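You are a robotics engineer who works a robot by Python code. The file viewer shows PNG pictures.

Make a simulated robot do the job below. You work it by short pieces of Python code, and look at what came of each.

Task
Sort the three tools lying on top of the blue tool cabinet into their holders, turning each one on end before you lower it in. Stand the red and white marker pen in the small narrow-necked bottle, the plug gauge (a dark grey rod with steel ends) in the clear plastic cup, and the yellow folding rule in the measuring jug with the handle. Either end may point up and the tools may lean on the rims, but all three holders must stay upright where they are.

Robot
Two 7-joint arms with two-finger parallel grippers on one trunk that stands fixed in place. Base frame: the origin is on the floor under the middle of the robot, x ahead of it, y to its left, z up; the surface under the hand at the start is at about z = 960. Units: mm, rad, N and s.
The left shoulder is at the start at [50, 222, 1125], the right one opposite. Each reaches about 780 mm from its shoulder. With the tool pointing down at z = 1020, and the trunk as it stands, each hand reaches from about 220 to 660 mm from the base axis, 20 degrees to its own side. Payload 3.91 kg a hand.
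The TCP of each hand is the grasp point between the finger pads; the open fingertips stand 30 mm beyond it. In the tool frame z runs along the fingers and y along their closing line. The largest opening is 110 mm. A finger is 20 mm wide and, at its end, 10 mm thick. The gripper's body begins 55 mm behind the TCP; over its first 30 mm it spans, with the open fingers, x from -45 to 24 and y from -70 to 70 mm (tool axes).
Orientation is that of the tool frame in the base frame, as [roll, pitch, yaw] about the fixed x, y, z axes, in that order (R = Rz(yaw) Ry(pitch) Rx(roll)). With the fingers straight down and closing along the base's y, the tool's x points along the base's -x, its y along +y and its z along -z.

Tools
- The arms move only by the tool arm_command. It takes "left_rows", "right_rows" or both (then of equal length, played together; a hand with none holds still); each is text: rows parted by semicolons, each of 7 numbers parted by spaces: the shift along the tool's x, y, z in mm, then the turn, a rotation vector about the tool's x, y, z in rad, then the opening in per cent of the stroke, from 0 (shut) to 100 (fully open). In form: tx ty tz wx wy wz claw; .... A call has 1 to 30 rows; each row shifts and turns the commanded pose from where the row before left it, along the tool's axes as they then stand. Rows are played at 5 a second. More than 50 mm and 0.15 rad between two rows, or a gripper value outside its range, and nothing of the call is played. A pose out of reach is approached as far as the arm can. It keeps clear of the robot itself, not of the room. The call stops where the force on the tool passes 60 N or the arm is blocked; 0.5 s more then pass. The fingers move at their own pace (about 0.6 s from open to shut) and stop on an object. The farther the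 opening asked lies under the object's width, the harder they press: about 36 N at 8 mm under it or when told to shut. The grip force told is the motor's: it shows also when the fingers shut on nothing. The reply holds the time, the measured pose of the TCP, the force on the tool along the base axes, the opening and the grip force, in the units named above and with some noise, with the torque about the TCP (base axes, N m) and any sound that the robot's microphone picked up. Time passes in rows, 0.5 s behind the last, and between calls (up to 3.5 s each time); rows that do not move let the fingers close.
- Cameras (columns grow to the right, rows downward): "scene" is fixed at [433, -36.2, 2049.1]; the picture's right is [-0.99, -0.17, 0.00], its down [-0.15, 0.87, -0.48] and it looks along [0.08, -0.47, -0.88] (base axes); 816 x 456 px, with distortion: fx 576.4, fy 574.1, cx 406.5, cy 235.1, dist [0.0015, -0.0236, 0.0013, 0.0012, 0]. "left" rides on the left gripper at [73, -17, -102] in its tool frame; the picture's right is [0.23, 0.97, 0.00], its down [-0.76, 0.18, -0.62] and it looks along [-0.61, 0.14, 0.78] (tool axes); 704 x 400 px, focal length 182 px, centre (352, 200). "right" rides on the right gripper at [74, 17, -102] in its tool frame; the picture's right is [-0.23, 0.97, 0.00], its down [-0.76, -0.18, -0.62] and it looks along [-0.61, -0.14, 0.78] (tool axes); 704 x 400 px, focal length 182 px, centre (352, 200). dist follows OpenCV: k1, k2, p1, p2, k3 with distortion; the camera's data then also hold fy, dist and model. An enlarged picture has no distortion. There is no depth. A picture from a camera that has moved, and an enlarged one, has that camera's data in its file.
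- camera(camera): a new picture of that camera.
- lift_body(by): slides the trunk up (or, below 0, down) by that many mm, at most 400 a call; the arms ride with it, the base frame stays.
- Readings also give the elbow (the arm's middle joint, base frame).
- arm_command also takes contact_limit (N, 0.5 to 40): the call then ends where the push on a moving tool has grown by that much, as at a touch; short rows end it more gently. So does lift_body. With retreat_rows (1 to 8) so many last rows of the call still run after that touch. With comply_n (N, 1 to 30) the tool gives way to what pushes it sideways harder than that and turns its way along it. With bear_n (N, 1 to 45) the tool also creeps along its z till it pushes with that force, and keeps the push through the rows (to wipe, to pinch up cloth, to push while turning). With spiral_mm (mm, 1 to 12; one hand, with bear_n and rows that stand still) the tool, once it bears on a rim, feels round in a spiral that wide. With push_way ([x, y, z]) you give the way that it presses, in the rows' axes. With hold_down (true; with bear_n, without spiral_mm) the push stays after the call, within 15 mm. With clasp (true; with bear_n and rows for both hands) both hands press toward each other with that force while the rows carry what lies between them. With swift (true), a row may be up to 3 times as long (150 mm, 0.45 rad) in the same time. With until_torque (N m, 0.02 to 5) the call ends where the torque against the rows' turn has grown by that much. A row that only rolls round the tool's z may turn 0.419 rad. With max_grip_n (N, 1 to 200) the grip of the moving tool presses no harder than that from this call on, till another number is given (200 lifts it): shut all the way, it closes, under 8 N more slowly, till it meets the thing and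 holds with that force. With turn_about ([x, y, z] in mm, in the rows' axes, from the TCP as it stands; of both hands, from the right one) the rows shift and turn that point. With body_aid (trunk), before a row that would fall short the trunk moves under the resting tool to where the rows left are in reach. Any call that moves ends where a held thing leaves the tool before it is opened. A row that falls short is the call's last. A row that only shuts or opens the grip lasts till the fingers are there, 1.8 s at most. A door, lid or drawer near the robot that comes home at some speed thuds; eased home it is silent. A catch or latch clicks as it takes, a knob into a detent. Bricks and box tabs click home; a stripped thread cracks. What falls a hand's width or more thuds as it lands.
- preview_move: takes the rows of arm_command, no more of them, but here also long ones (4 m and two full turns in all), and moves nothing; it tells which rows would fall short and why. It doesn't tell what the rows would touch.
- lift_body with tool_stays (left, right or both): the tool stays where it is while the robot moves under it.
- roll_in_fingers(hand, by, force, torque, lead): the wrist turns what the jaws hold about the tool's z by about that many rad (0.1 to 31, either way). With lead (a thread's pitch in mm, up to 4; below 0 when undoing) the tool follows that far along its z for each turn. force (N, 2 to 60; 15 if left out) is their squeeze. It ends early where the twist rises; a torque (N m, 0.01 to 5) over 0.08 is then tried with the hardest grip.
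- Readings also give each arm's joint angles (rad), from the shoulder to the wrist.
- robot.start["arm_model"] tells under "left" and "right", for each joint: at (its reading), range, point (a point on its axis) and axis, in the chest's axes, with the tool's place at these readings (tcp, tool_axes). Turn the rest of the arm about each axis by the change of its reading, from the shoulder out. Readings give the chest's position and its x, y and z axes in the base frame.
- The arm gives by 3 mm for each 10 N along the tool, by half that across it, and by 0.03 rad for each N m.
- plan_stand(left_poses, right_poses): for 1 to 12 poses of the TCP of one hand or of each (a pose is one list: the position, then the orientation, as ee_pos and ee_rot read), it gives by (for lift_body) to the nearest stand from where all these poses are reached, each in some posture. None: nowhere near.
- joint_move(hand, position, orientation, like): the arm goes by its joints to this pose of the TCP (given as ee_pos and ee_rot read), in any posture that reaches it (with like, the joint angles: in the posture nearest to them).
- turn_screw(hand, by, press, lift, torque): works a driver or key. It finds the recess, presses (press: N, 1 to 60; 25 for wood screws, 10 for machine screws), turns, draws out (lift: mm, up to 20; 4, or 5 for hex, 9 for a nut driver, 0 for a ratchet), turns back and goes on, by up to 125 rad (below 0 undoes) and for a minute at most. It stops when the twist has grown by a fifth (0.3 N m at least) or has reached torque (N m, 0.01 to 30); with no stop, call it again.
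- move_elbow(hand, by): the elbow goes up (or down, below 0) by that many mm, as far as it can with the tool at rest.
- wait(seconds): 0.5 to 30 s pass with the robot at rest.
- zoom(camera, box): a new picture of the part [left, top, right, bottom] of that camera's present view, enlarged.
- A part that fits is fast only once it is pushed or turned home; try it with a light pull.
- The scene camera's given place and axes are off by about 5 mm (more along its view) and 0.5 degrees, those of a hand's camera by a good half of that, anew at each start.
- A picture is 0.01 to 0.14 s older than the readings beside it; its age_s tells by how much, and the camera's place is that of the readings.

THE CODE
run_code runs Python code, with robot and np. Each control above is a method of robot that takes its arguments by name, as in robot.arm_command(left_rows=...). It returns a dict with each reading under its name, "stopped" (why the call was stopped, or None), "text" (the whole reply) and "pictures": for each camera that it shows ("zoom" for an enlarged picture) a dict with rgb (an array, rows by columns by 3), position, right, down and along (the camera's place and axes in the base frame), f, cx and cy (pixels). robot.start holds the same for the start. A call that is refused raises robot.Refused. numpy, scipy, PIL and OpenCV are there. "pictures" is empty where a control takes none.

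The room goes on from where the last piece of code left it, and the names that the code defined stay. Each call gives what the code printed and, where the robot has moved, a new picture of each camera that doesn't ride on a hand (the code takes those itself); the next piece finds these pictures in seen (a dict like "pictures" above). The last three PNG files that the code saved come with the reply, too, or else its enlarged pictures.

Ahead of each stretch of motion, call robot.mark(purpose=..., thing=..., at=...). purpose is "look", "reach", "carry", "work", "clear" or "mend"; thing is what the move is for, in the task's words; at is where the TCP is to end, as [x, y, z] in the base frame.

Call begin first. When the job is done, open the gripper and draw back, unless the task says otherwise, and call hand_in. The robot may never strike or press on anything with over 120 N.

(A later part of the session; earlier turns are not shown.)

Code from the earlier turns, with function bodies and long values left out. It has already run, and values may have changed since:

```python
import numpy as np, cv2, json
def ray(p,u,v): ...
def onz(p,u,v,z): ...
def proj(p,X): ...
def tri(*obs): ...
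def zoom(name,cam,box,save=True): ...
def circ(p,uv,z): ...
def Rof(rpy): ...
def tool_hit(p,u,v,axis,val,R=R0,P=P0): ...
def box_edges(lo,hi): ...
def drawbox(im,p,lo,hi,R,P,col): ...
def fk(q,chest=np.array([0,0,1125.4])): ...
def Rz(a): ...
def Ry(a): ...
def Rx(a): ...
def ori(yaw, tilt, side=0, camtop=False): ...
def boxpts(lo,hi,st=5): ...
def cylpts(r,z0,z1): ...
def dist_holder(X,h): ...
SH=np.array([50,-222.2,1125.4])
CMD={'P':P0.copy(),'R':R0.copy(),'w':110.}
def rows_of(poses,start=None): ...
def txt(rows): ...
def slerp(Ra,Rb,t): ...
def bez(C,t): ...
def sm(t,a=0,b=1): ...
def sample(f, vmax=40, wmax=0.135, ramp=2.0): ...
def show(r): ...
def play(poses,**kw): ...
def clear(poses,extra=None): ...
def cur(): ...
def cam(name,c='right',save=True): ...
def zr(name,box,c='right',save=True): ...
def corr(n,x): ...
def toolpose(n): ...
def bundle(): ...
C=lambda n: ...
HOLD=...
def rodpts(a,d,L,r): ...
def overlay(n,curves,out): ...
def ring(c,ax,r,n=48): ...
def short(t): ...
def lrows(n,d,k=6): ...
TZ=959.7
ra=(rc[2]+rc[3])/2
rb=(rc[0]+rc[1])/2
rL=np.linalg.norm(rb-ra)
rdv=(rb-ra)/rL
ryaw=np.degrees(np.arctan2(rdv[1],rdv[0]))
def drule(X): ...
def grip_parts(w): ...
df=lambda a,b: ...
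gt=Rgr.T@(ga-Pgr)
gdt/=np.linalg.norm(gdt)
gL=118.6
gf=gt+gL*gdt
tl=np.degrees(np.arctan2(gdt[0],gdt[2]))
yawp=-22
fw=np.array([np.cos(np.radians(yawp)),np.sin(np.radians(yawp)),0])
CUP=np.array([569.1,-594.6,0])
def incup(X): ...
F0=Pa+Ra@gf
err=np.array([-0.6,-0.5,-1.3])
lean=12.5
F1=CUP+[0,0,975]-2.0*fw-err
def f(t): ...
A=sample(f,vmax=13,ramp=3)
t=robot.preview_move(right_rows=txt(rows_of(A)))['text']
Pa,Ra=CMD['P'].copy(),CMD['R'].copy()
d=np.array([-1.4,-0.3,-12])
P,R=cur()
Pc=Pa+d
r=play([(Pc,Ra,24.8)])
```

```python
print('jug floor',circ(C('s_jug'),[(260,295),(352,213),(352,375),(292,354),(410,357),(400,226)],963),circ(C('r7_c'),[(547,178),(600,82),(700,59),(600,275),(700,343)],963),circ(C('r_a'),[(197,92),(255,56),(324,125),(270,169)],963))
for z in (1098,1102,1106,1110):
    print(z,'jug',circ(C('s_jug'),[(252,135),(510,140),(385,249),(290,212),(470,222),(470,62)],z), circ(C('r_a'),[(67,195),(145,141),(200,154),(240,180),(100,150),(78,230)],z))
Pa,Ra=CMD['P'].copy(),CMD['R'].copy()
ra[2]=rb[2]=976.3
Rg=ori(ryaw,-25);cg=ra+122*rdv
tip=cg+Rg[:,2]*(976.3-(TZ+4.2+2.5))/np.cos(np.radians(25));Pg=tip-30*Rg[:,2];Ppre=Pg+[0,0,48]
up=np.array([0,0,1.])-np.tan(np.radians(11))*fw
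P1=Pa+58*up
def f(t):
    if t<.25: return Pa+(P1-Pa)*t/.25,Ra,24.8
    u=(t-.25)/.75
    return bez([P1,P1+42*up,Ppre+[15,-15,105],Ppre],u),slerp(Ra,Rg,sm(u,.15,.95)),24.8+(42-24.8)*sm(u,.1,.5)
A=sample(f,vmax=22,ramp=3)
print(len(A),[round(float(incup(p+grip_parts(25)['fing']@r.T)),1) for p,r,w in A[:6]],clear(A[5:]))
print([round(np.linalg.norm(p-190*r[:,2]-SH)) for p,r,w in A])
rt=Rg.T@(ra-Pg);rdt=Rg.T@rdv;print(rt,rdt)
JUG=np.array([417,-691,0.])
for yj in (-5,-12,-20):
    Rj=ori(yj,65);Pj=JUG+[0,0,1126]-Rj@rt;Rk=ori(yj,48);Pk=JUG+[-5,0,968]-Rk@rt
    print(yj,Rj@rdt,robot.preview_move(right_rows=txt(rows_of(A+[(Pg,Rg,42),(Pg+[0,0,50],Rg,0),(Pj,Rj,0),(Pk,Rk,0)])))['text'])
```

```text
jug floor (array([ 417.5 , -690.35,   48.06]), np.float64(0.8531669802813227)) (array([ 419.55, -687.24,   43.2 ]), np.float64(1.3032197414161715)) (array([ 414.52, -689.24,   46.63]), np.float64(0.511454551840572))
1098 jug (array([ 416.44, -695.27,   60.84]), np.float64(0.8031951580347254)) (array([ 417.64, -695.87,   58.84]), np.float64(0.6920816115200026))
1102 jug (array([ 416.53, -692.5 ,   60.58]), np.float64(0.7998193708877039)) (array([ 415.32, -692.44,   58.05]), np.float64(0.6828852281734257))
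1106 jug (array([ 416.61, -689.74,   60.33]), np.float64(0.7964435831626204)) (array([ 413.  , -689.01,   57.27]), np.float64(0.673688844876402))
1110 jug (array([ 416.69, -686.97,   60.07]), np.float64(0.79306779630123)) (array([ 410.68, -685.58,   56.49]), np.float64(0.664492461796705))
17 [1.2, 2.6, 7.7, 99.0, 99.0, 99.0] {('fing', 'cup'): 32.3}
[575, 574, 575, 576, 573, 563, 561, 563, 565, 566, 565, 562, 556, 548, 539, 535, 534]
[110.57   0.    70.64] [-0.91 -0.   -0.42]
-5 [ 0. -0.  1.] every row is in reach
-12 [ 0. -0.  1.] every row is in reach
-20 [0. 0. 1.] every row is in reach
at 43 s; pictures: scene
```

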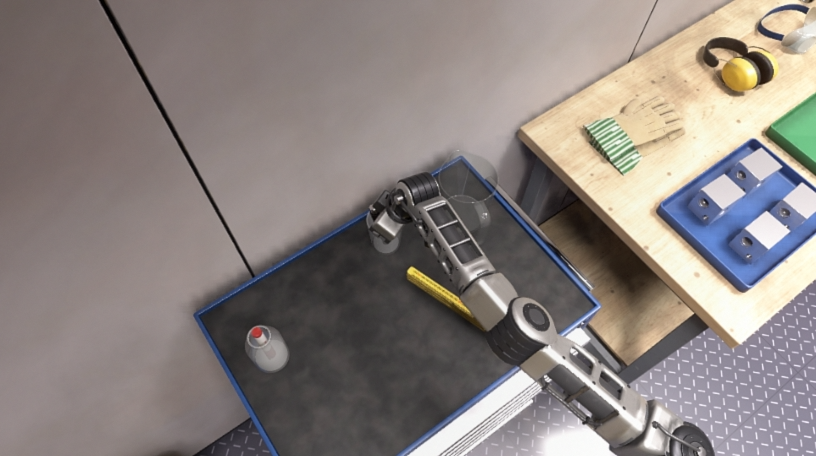

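```python
JUG=np.array([416.5,-691,0.]);JZ=1103.5
def djug(X):
    r=np.linalg.norm(X[:,:2]-JUG[:2],axis=1);Q=np.stack([r,X[:,2]],1);a=np.array([49,960.]);b=np.array([58.5,JZ-1])
    t=np.clip((Q-a)@(b-a)/((b-a)@(b-a)),0,1);d1=np.linalg.norm(Q-a-t[:,None]*(b-a),axis=1).min()-1.6
    Y=(X-JUG)@Rz(118)-[80,0,1038];q=np.abs(Y)-[26,13,63]
    return round(float(min(d1,(np.linalg.norm(np.maximum(q,0),axis=1)+np.minimum(q.max(1),0)).min())),1)
for gd,ti in ((122,25),(128,25),(122,30),(128,30)):
    Rg_=ori(ryaw,-ti);tip=ra+gd*rdv+Rg_[:,2]*(976.3-(TZ+7))/np.cos(np.radians(ti));Pg_=tip-30*Rg_[:,2]
    rt=Rg_.T@(ra-Pg_);rule=(boxpts((0,-8.3,-16.7),(rL,8.3,16.7))@Rz(ryaw).T+ra-Pg_)@Rg_
    for yj in (-8,-18):
        fj=Rz(yj)[:,0];o={}
        for t in np.linspace(0,1,25):
            R=ori(yj,90-ti-17*sm(t,.35,.95));P=JUG+[0,0,1126+(968-1126)*t]-5*fj-R@rt
            for k,v in {**grip_parts(16 if t<1 else 34),'rule':rule}.items(): o[k]=min(o.get(k,999),djug(P+v@R.T))
        print(gd,ti,yj,o)
```

```text
122 25 -8 {'fing': 3.0, 'body': 12.5, 'box': 58.5, 'cam': 29.8, 'wrist': 50.0, 'rule': 2.6}
122 25 -18 {'fing': 3.0, 'body': 12.5, 'box': 58.5, 'cam': 21.8, 'wrist': 50.0, 'rule': 2.6}
128 25 -8 {'fing': 1.9, 'body': 18.3, 'box': 64.0, 'cam': 30.7, 'wrist': 53.4, 'rule': 2.6}
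128 25 -18 {'fing': 1.9, 'body': 18.3, 'box': 64.0, 'cam': 23.8, 'wrist': 53.4, 'rule': 2.6}
122 30 -8 {'fing': 2.7, 'body': 18.3, 'box': 63.3, 'cam': 31.8, 'wrist': 55.0, 'rule': 2.6}
122 30 -18 {'fing': 2.7, 'body': 18.3, 'box': 63.3, 'cam': 25.8, 'wrist': 55.0, 'rule': 2.6}
128 30 -8 {'fing': 1.5, 'body': 24.0, 'box': 68.5, 'cam': 34.5, 'wrist': 59.3, 'rule': 2.6}
128 30 -18 {'fing': 1.5, 'body': 24.0, 'box': 68.5, 'cam': 28.3, 'wrist': 59.3, 'rule': 2.6}
at 43 s; pictures: none, as the robot has not moved
```

```python
Rg=ori(ryaw,-26);cg=ra+124*rdv
tip=cg+Rg[:,2]*(976.3-(TZ+8.5))/np.cos(np.radians(26));Pg=tip-30*Rg[:,2];Ppre=Pg+[0,0,46]
A=sample(f,vmax=22,ramp=3)
t=robot.preview_move(right_rows=txt(rows_of(A+[(Pg,Rg,42)])))['text'];print(len(A),t)
if t.startswith('every'):
    robot.mark(purpose='reach',thing='yellow folding rule',at=[float(x) for x in Pg])
    r=play(A)
    cam('r20');zr('s20',[320,180,456,271],'scene')
```

```text
17 every row is in reach
stop None | pos [ 419.9 -478.6 1041.1] err [ 0.5   0.13 -0.06] roterr deg [-0.42  0.04 -0.25]
 F [-0.1, 1.1, -0.6] T [-0.01, 0.01, -0.01] w 43.1 0.0 q [1.902, 0.124, 1.836, 0.958, 0.876, 1.901, 2.552] elb [326.7, -278.1, 1214.9] chest [0.2, 1.0, 1125.3]
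  ["right joints allow a turn about the tool's z of: [0.524, -5.76]"]
at 47 s; pictures: scene, r20.png, s20.png
```

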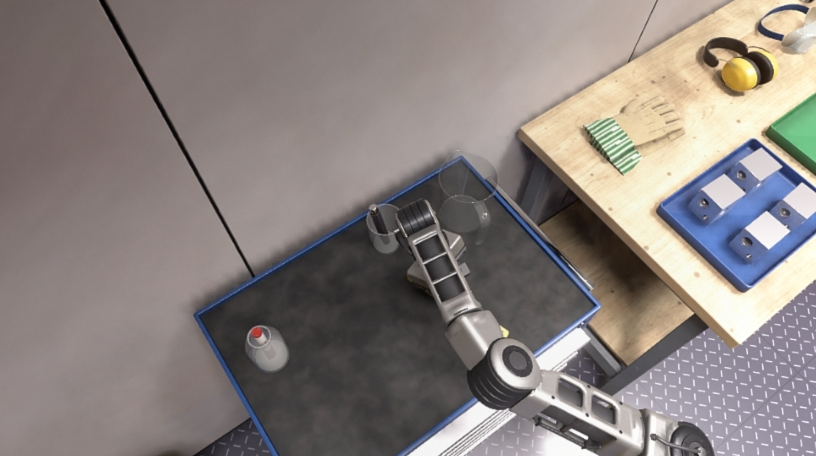

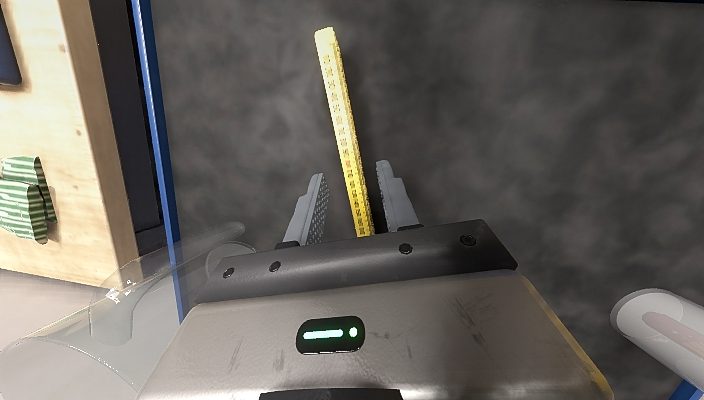

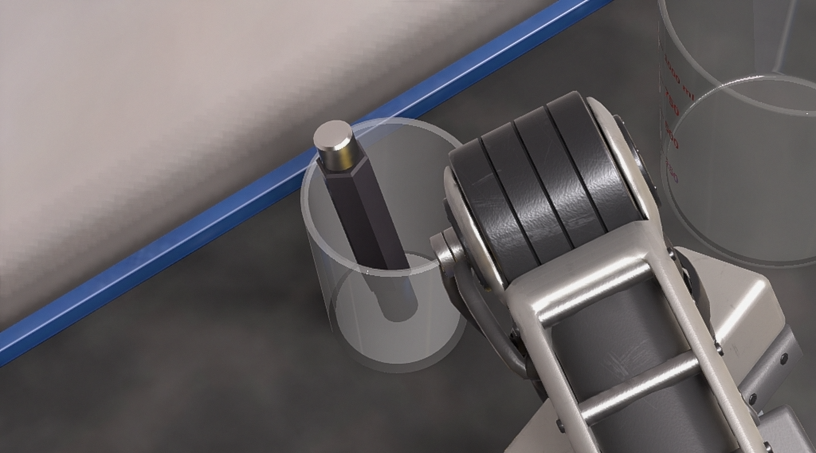

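```python
zr('r20_a',[250,20,450,240],save=False)
lat=Rz(ryaw)[:,1]
cv=[(np.array([ra+[0,0,16.8]+l*rdv+sg*8.3*lat for l in np.linspace(0,rL,60)]),(255,0,0)) for sg in (1,-1)]
overlay('r20_a',cv,'o1.png')
```

```text
at 47 s; pictures: o1.png
```

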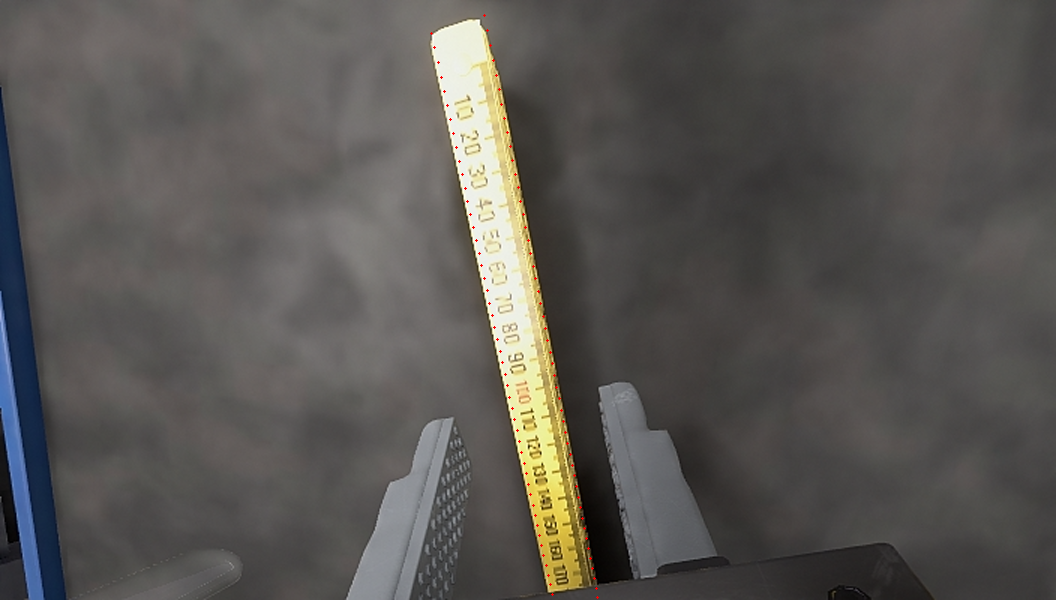

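```python
Pa,Ra=CMD['P'].copy(),CMD['R'].copy()
Pe=Pg-0.9*lat
B=sample(lambda t:(Pa+(Pe-Pa)*t,Rg,42),vmax=14,ramp=2)
robot.mark(purpose='reach',thing='yellow folding rule',at=[float(x) for x in Pe])
r=play(B+[(Pe,Rg,28),(Pe,Rg,0)])
Pgr,Rgr=cur()
zr('r21_a',[230,0,470,240])
rt=Rgr.T@(ra-Pgr);rdt=Rgr.T@rdv;print(rt,rdt);rt[1]=0;rdt[1]=0;rdt/=np.linalg.norm(rdt)
rule=(boxpts((0,-8.3,-16.7),(rL,8.3,16.7))@Rz(ryaw).T+ra-Pgr)@Rgr
yj=-14;fj=Rz(yj)[:,0];tj=np.degrees(np.arctan2(-rdt[0],-rdt[2]));Rj=ori(yj,tj);print(tj,Rj@rdt)
Pj=JUG+[0,0,JZ+24]-5*fj-Rj@rt
Pa,Ra=CMD['P'].copy(),CMD['R'].copy()
def f(t): return bez([Pa,Pa+[0,0,170],Pj+[10,150,40],Pj],t),slerp(Ra,Rj,sm(t,.1,.92)),0
A=sample(f,vmax=28,wmax=0.13,ramp=3)
rows=rows_of(A);print(len(A),np.linalg.norm(rows[:,:3],axis=1),np.linalg.norm(rows[:,3:6],axis=1))
print(clear(A[2:],rule),[min(djug(p+v@r.T) for v in [rule,*grip_parts(16).values()]) for p,r,w in A])
print(robot.preview_move(right_rows=txt(rows))['text'])
```

```text
stop None | pos [ 417.9 -479.2  994.3] err [-1.1   0.34 -0.86] roterr deg [-0.47 -0.07 -0.14]
 F [-0.3, -1.0, -0.1] T [-0.02, -0.03, 0.01] w 16.2 36.3 q [1.824, 0.117, 1.866, 0.998, 0.927, 1.819, 2.545] elb [336.7, -276.3, 1191.3] chest [0.2, 1.0, 1125.3]
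  ["right joints allow a turn about the tool's z of: [0.524, -5.76]"]
[111.17   0.9   73.54] [-0.9   0.   -0.43]
64.2726043720299 [0. 0. 1.]
21 [ 4.56 13.69 22.82 27.38 27.38 27.38 25.93 21.33 18.61 16.96 15.95 15.42
 15.34 15.8  17.13 20.34 26.51 27.35 22.81 13.69  4.56] [0.   0.   0.   0.01 0.05 0.09 0.12 0.13 0.13 0.13 0.13 0.13 0.13 0.13
 0.13 0.13 0.11 0.05 0.   0.   0.  ]
{('held', 'table'): 41.3, ('held', 'jug'): 25.5} [62.1, 61.9, 61.0, 60.7, 68.4, 83.6, 83.7, 82.8, 84.8, 83.5, 76.4, 66.2, 52.7, 37.0, 27.2, 28.0, 28.0, 30.2, 34.8, 39.9, 41.3]
every row is in reach
at 49 s; pictures: scene, r21_a.png
```

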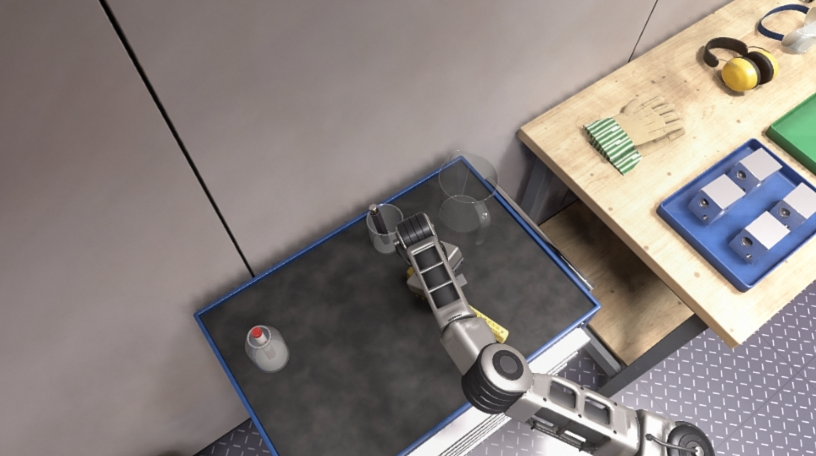

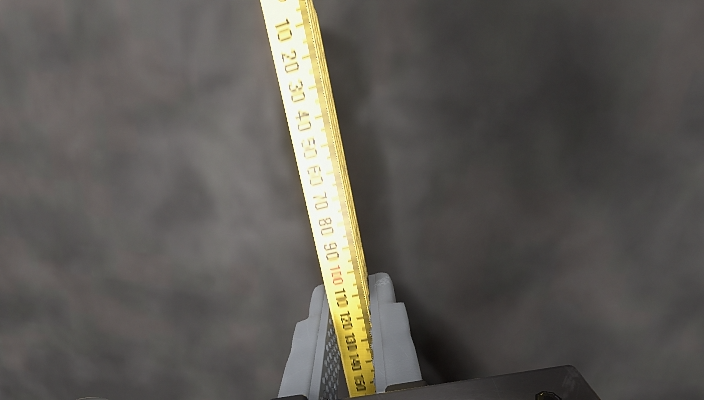

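```python
robot.mark(purpose='carry',thing='yellow folding rule',at=[float(x) for x in Pj])
r=play(A)
cam('r22');zr('r22_a',[230,0,470,240],save=False);zr('s22',[370,70,590,240],'scene',False)
P,R=toolpose('r22_a');print(P+R@rt,R@rdt)
nt=np.cross(rdt,[0,1,0])
cv=[(np.array([P+R@(rt+l*rdt+a*16.7*nt+[0,b*8.3,0]) for l in np.linspace(0,rL,40)]),(255,0,0)) for a in (1,-1) for b in (1,-1)]+[(ring(JUG+[0,0,z],[0,0,1],r_,72),(0,255,255)) for z,r_ in ((JZ,60),(963,48))]
overlay('r22_a',cv,'o1.png');overlay('s22',cv,'o2.png')
```

```text
stop None | pos [ 394.2 -685.4 1258.3] err [ 0.01  0.04 -1.27] roterr deg [-0.11  0.25  0.16]
 F [-0.4, -0.1, -1.1] T [-0.06, 0.04, 0.01] w 16.2 36.1 q [2.63, 0.408, 1.749, 1.201, 1.562, 1.189, 1.632] elb [181.7, -356.9, 1355.5] chest [0.2, 1.0, 1125.7]
  ["right joints allow a turn about the tool's z of: [1.222, -4.538]"]
[ 410.97 -688.53 1126.7 ] [0. 0. 1.]
at 54 s; pictures: scene, r22.png, o1.png, o2.png
```

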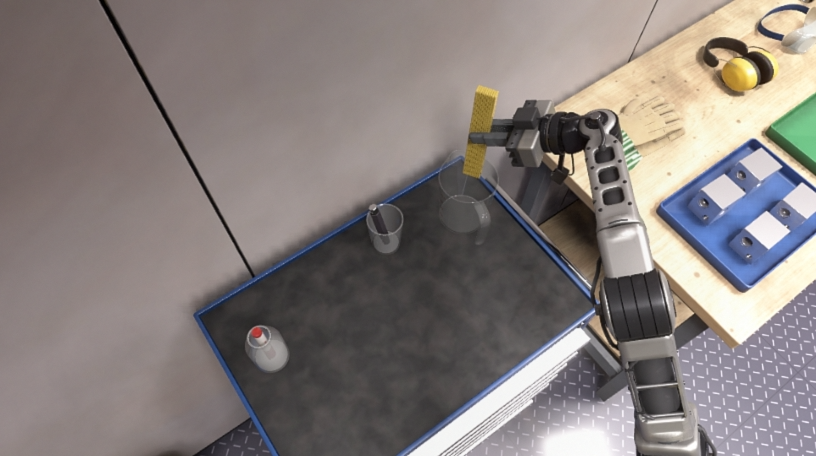

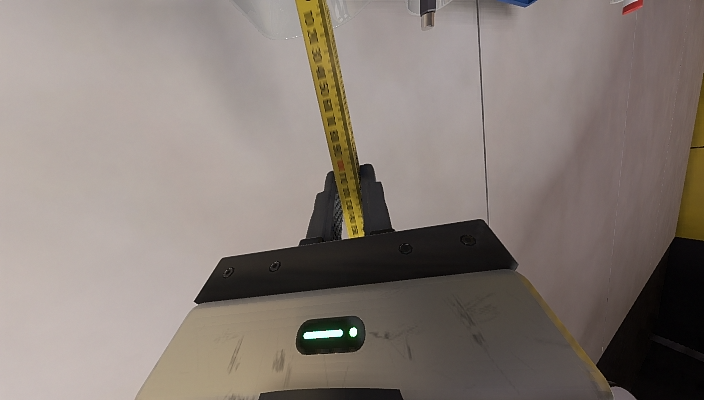

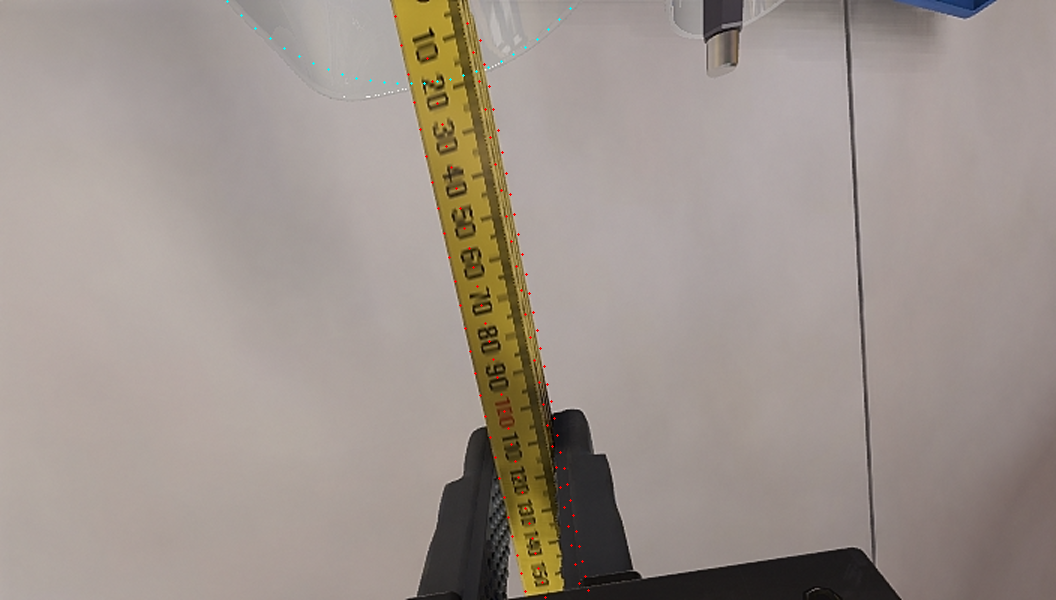

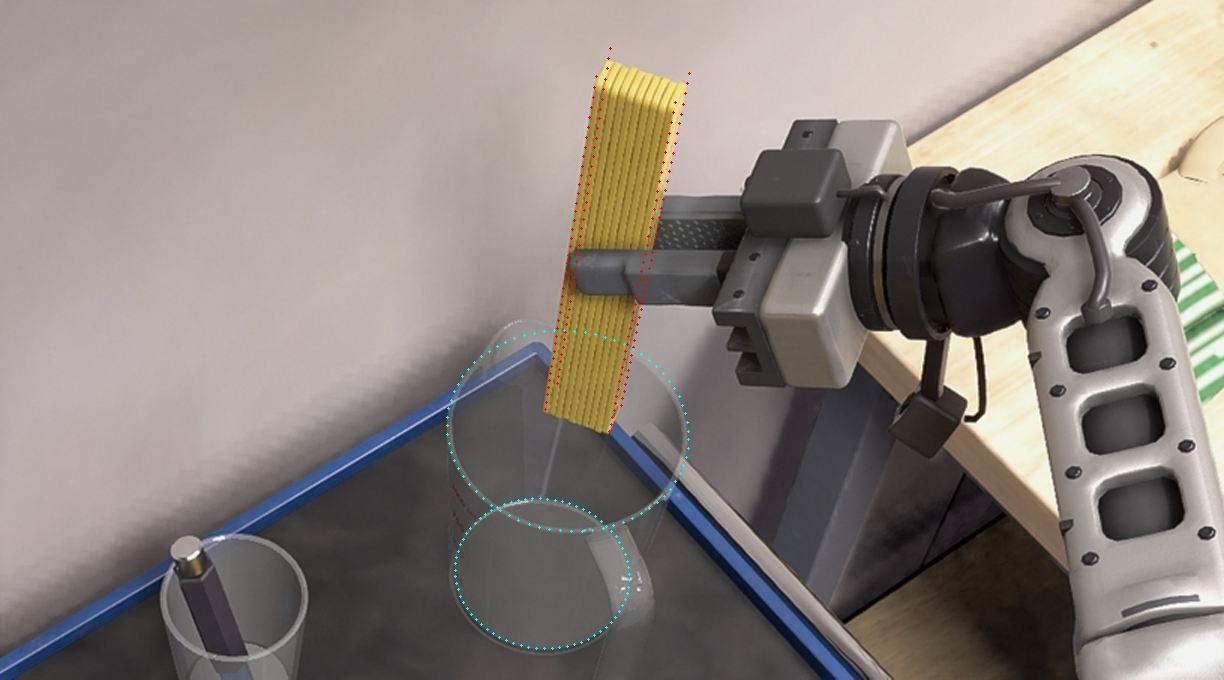

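```python
sp=onz(C('s22'),515/1.5,322/1.5,JZ)-JUG;print('spout az',np.degrees(np.arctan2(sp[1],sp[0])))
Pa,Ra=CMD['P'].copy(),CMD['R'].copy();F0=Pa+Ra@rt
yk=-9;fk=Rz(yk)[:,0]
F1=JUG+[0,0,979]-5.5*fk
def f(t):
    u=sm(t,.3,.97);R=ori(yj+(yk-yj)*sm(t),tj-17*u);return F0+(F1-F0)*t-R@rt,R,0
A=sample(f,vmax=18,ramp=3)
print(len(A),{k:min(djug(p+v@r.T) for p,r,w in A) for k,v in {**grip_parts(16),'rule':rule}.items()},{k:v for k,v in clear(A,rule).items() if k[1]!='jug'})
t=robot.preview_move(right_rows=txt(rows_of(A)))['text'];print(t)
if t.startswith('every'):
    robot.mark(purpose='carry',thing='yellow folding rule',at=[float(x) for x in A[-1][0]-[0,0,11]])
    r=play(A)
    zr('r23_a',[190,0,510,240],save=False);zr('s23',[380,115,570,255],'scene',False)
    P,R=toolpose('r23_a');print(P+R@rt,R@rdt,djug(P+rule@R.T),(P+rule@R.T)[:,2].min())
    cv=[(np.array([P+R@(rt+l*rdt+a*16.7*nt+[0,b*8.3,0]) for l in np.linspace(0,rL,40)]),(255,0,0)) for a in (1,-1) for b in (1,-1)]+[(ring(JUG+[0,0,z],[0,0,1],r_,72),(0,255,255)) for z,r_ in ((JZ,60),(963,48))]
    overlay('r23_a',cv,'o1.png');overlay('s23',cv,'o2.png')
```

```text
spout az -60.57347811677446
12 {'fing': 8.3, 'body': 26.2, 'box': 70.4, 'cam': 37.2, 'wrist': 61.4, 'rule': 6.1} {('held', 'table'): 14.4}
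every row is in reach
stop None | pos [ 432.6 -694.  1110.8] err [ 0.39 -0.51  0.24] roterr deg [-0.35 -0.06 -0.16]
 F [-1.3, 0.2, -1.0] T [0.02, 0.03, -0.02] w 16.2 36.0 q [2.33, 0.55, 1.906, 1.08, 1.478, 1.159, 1.62] elb [230.6, -395.0, 1289.8] chest [0.1, -0.4, 1127.1]
  ["right joints allow a turn about the tool's z of: [1.222, -4.712]"]
[ 411.17 -690.29  979.05] [ 0.29 -0.04  0.96] 6.2 974.144344514896
at 56 s; pictures: scene, o1.png, o2.png
```

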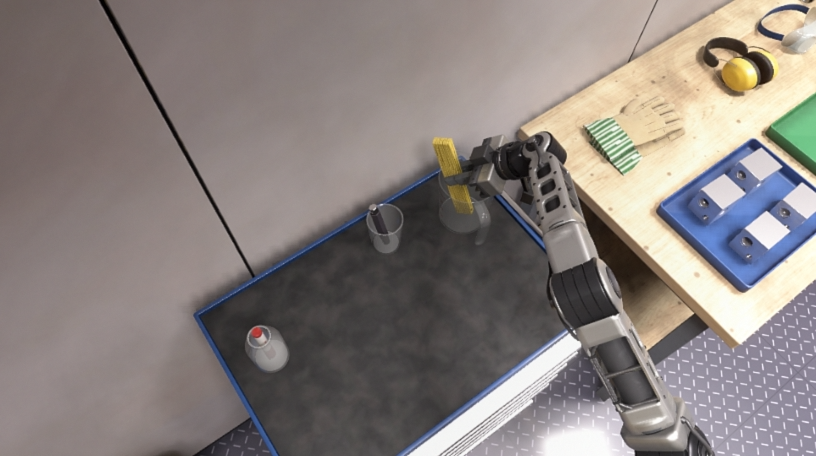

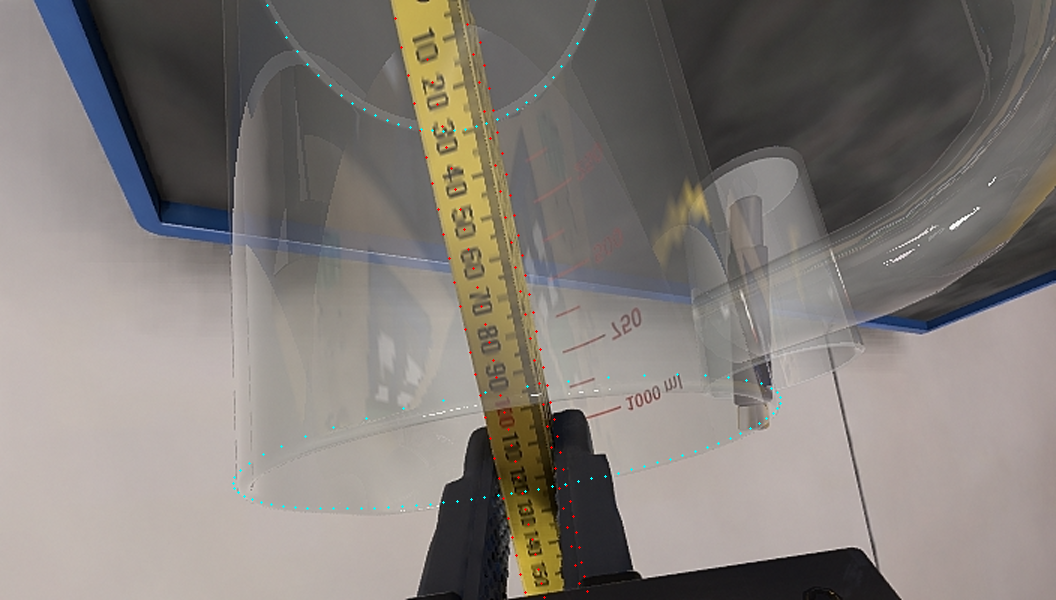

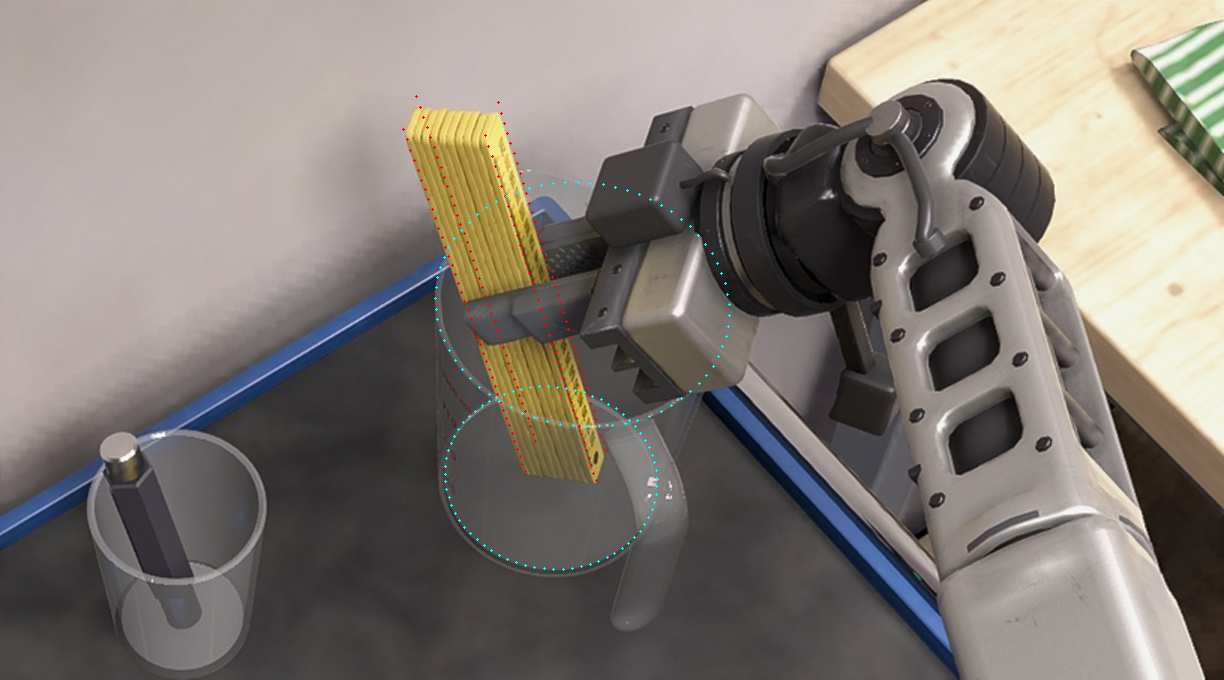

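```python
Pa,Ra=CMD['P'].copy(),CMD['R'].copy()
r=play([(Pa-[0,0,h],Ra,0) for h in (3,6.5,9,10.5,11.7,12.7,13.5,13.5,13.5)],contact_limit=2.5);print(r.get('right_mean force'))
zr('s24',[380,115,570,255],'scene')
P,R=cur();print(P+R@rt,djug(P+rule@R.T),(P+rule@R.T)[:,2].min(),[djug(P+grip_parts(w)['fing']@R.T) for w in (16,24,30)])
```

```text
stop stopped in row 4 (right hand): the force on the tool changed by as much as was asked; the commanded pose now lies on the row's line, as far along as the tool got | pos [ 432.8 -692.1 1103.4] err [0.59 1.39 6.34] roterr deg [-0.39 -0.05 -0.2 ]
 F [0.9, -0.1, -0.2] T [-0.03, 0.0, 0.01] w 16.2 35.8 q [2.323, 0.552, 1.915, 1.087, 1.487, 1.15, 1.607] elb [232.9, -394.5, 1289.6] chest [-0.0, -0.3, 1127.1]
  ["right joints allow a turn about the tool's z of: [1.396, -4.712]", "stopped in row 4 (right hand): the force on the tool changed by as much as was asked; the commanded pose now lies on the row's line, as far along as the tool got"]
None
[ 411.79 -689.56  971.8 ] 3.3 966.8842030499451 [6.9, 5.2, 3.8]
at 58 s; pictures: scene, s24.png
```

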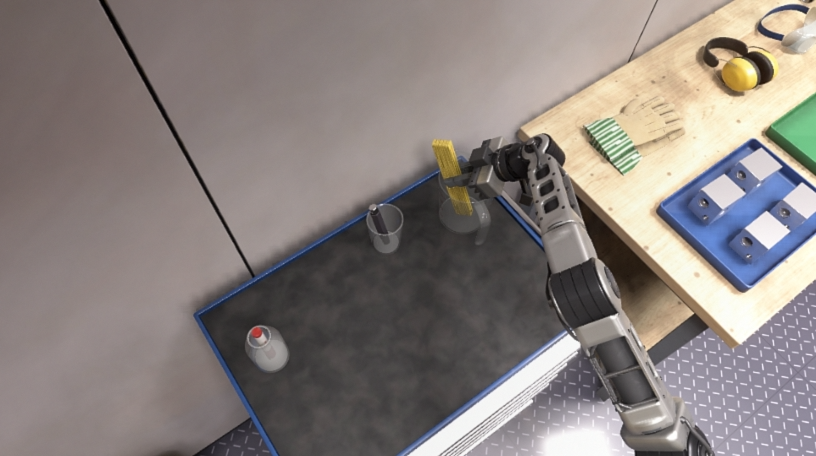

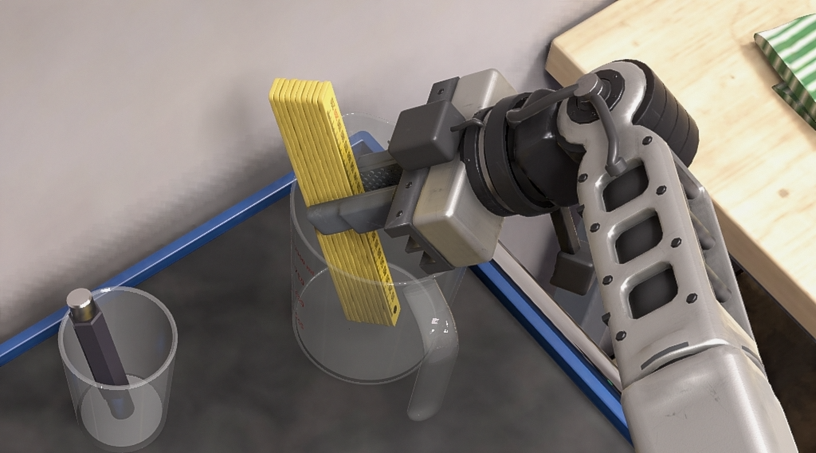

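```python
Pa,Ra=CMD['P'].copy(),CMD['R'].copy()
Pend=Pa-70*Ra[:,2]+[-35,45,75]
robot.mark(purpose='clear',thing='yellow folding rule',at=[float(x) for x in Pend])
r=play([(Pa,Ra,19.5),(Pa,Ra,27)])
zr('r25',[190,0,510,240]);zr('s25',[380,115,570,255],'scene')
```

```text
stop None | pos [ 432.8 -692.1 1103.3] err [ 0.   0.  -0.1] roterr deg [ 0.04 -0.01  0.04]
 F [0.0, 0.2, -0.5] T [0.0, 0.02, 0.02] w 26.8 0.1 q [2.323, 0.552, 1.915, 1.089, 1.487, 1.15, 1.607] elb [232.9, -394.5, 1289.6] chest [-0.0, -0.3, 1127.1]
  ["right joints allow a turn about the tool's z of: [1.396, -4.712]"]
at 59 s; pictures: scene, r25.png, s25.png
```

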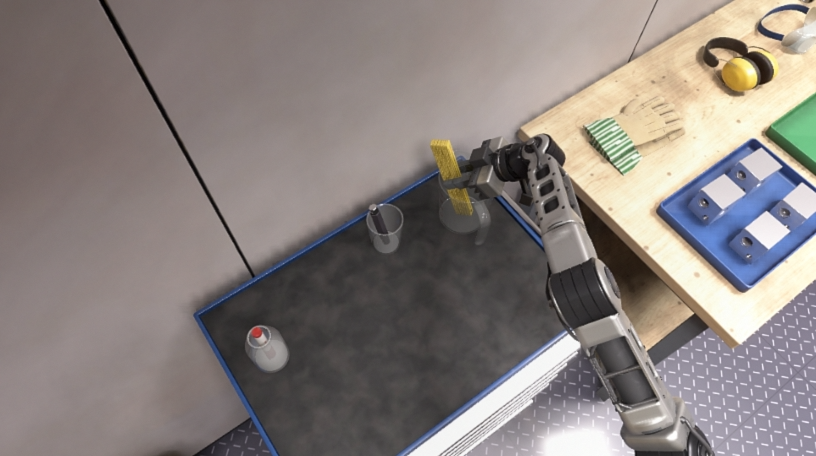

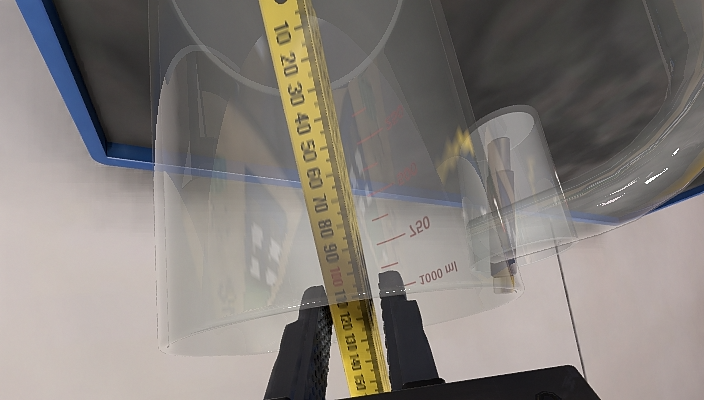

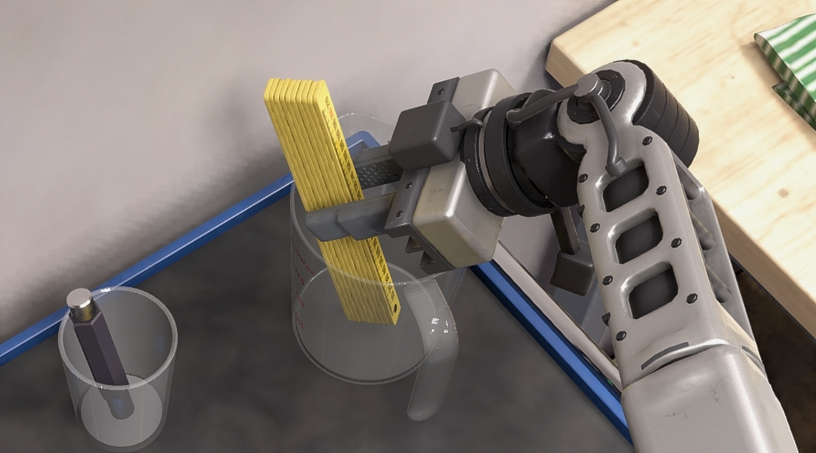

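```python
Pend=Pa-150*Ra[:,2]+[0,0,25]
def f(t): return bez([Pa,Pa-85*Ra[:,2],Pend],t),Ra,27+83*sm(t,.25,.9)
A=sample(f,vmax=28,ramp=3)
t=robot.preview_move(right_rows=txt(rows_of(A)))['text']
print(len(A),t,[min(djug(p+v@r.T) for v in grip_parts(w).values()) for p,r,w in A])
if t.startswith('every'):
    robot.mark(purpose='clear',thing='yellow folding rule',at=[float(x) for x in Pend])
    r=play(A)
    zr('f1',[200,305,336,381],'scene');zr('f2',[340,125,580,260],'scene')
    robot.wait(seconds=2)
    zr('f3',[180,120,600,390],'scene')
```

```text
10 every row is in reach [7.2, 15.0, 28.2, 30.2, 33.4, 50.0, 71.5, 87.8, 97.9, 101.3]
stop None | pos [ 323.4 -675.8 1231.2] err [-0.54 -2.01  1.24] roterr deg [ 0.3  -0.1   0.28]
 F [-1.0, -0.3, 0.1] T [0.03, 0.0, 0.03] w 110.1 0.0 q [2.634, 0.433, 1.587, 1.183, 1.33, 1.429, 1.637] elb [177.4, -365.5, 1355.1] chest [-0.1, -0.3, 1127.1]
  ["right joints allow a turn about the tool's z of: [1.396, -4.712]"]
at 63 s; pictures: scene, f1.png, f2.png, f3.png
```

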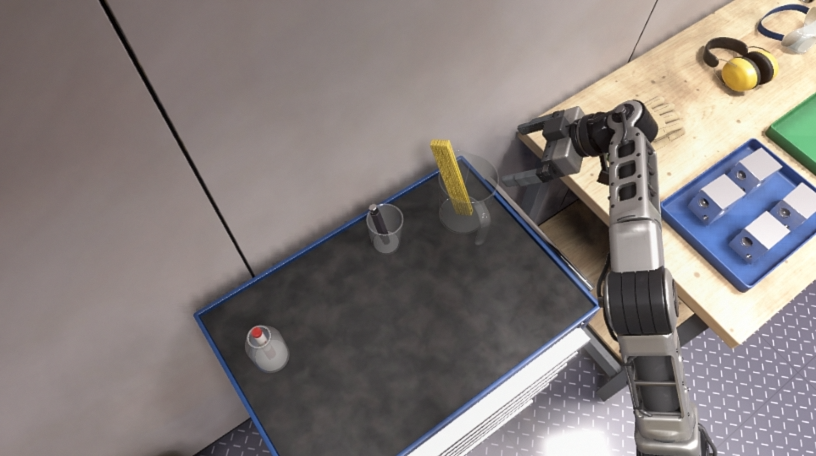

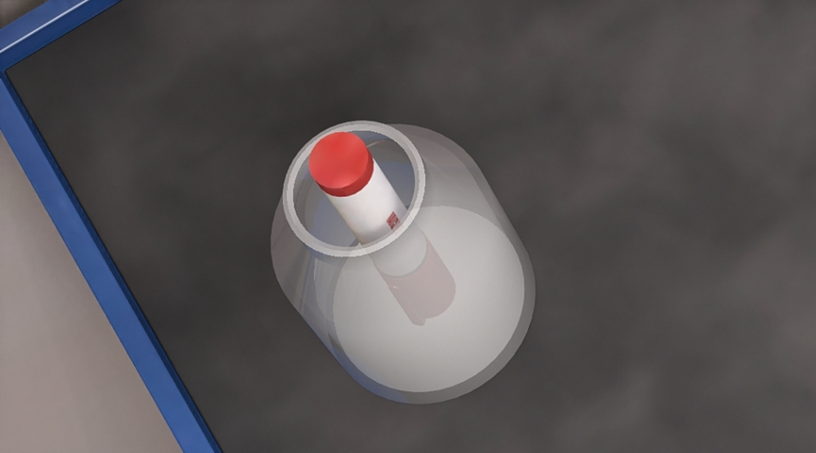

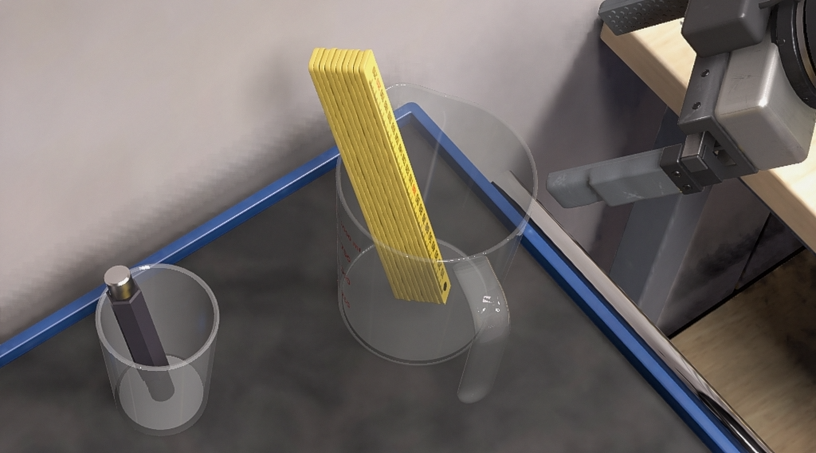

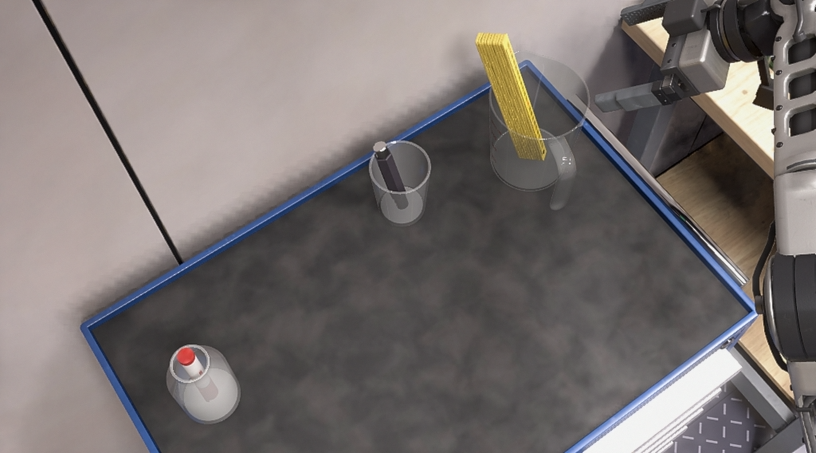

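Request:
hand_in()

```text
Handed in.
```

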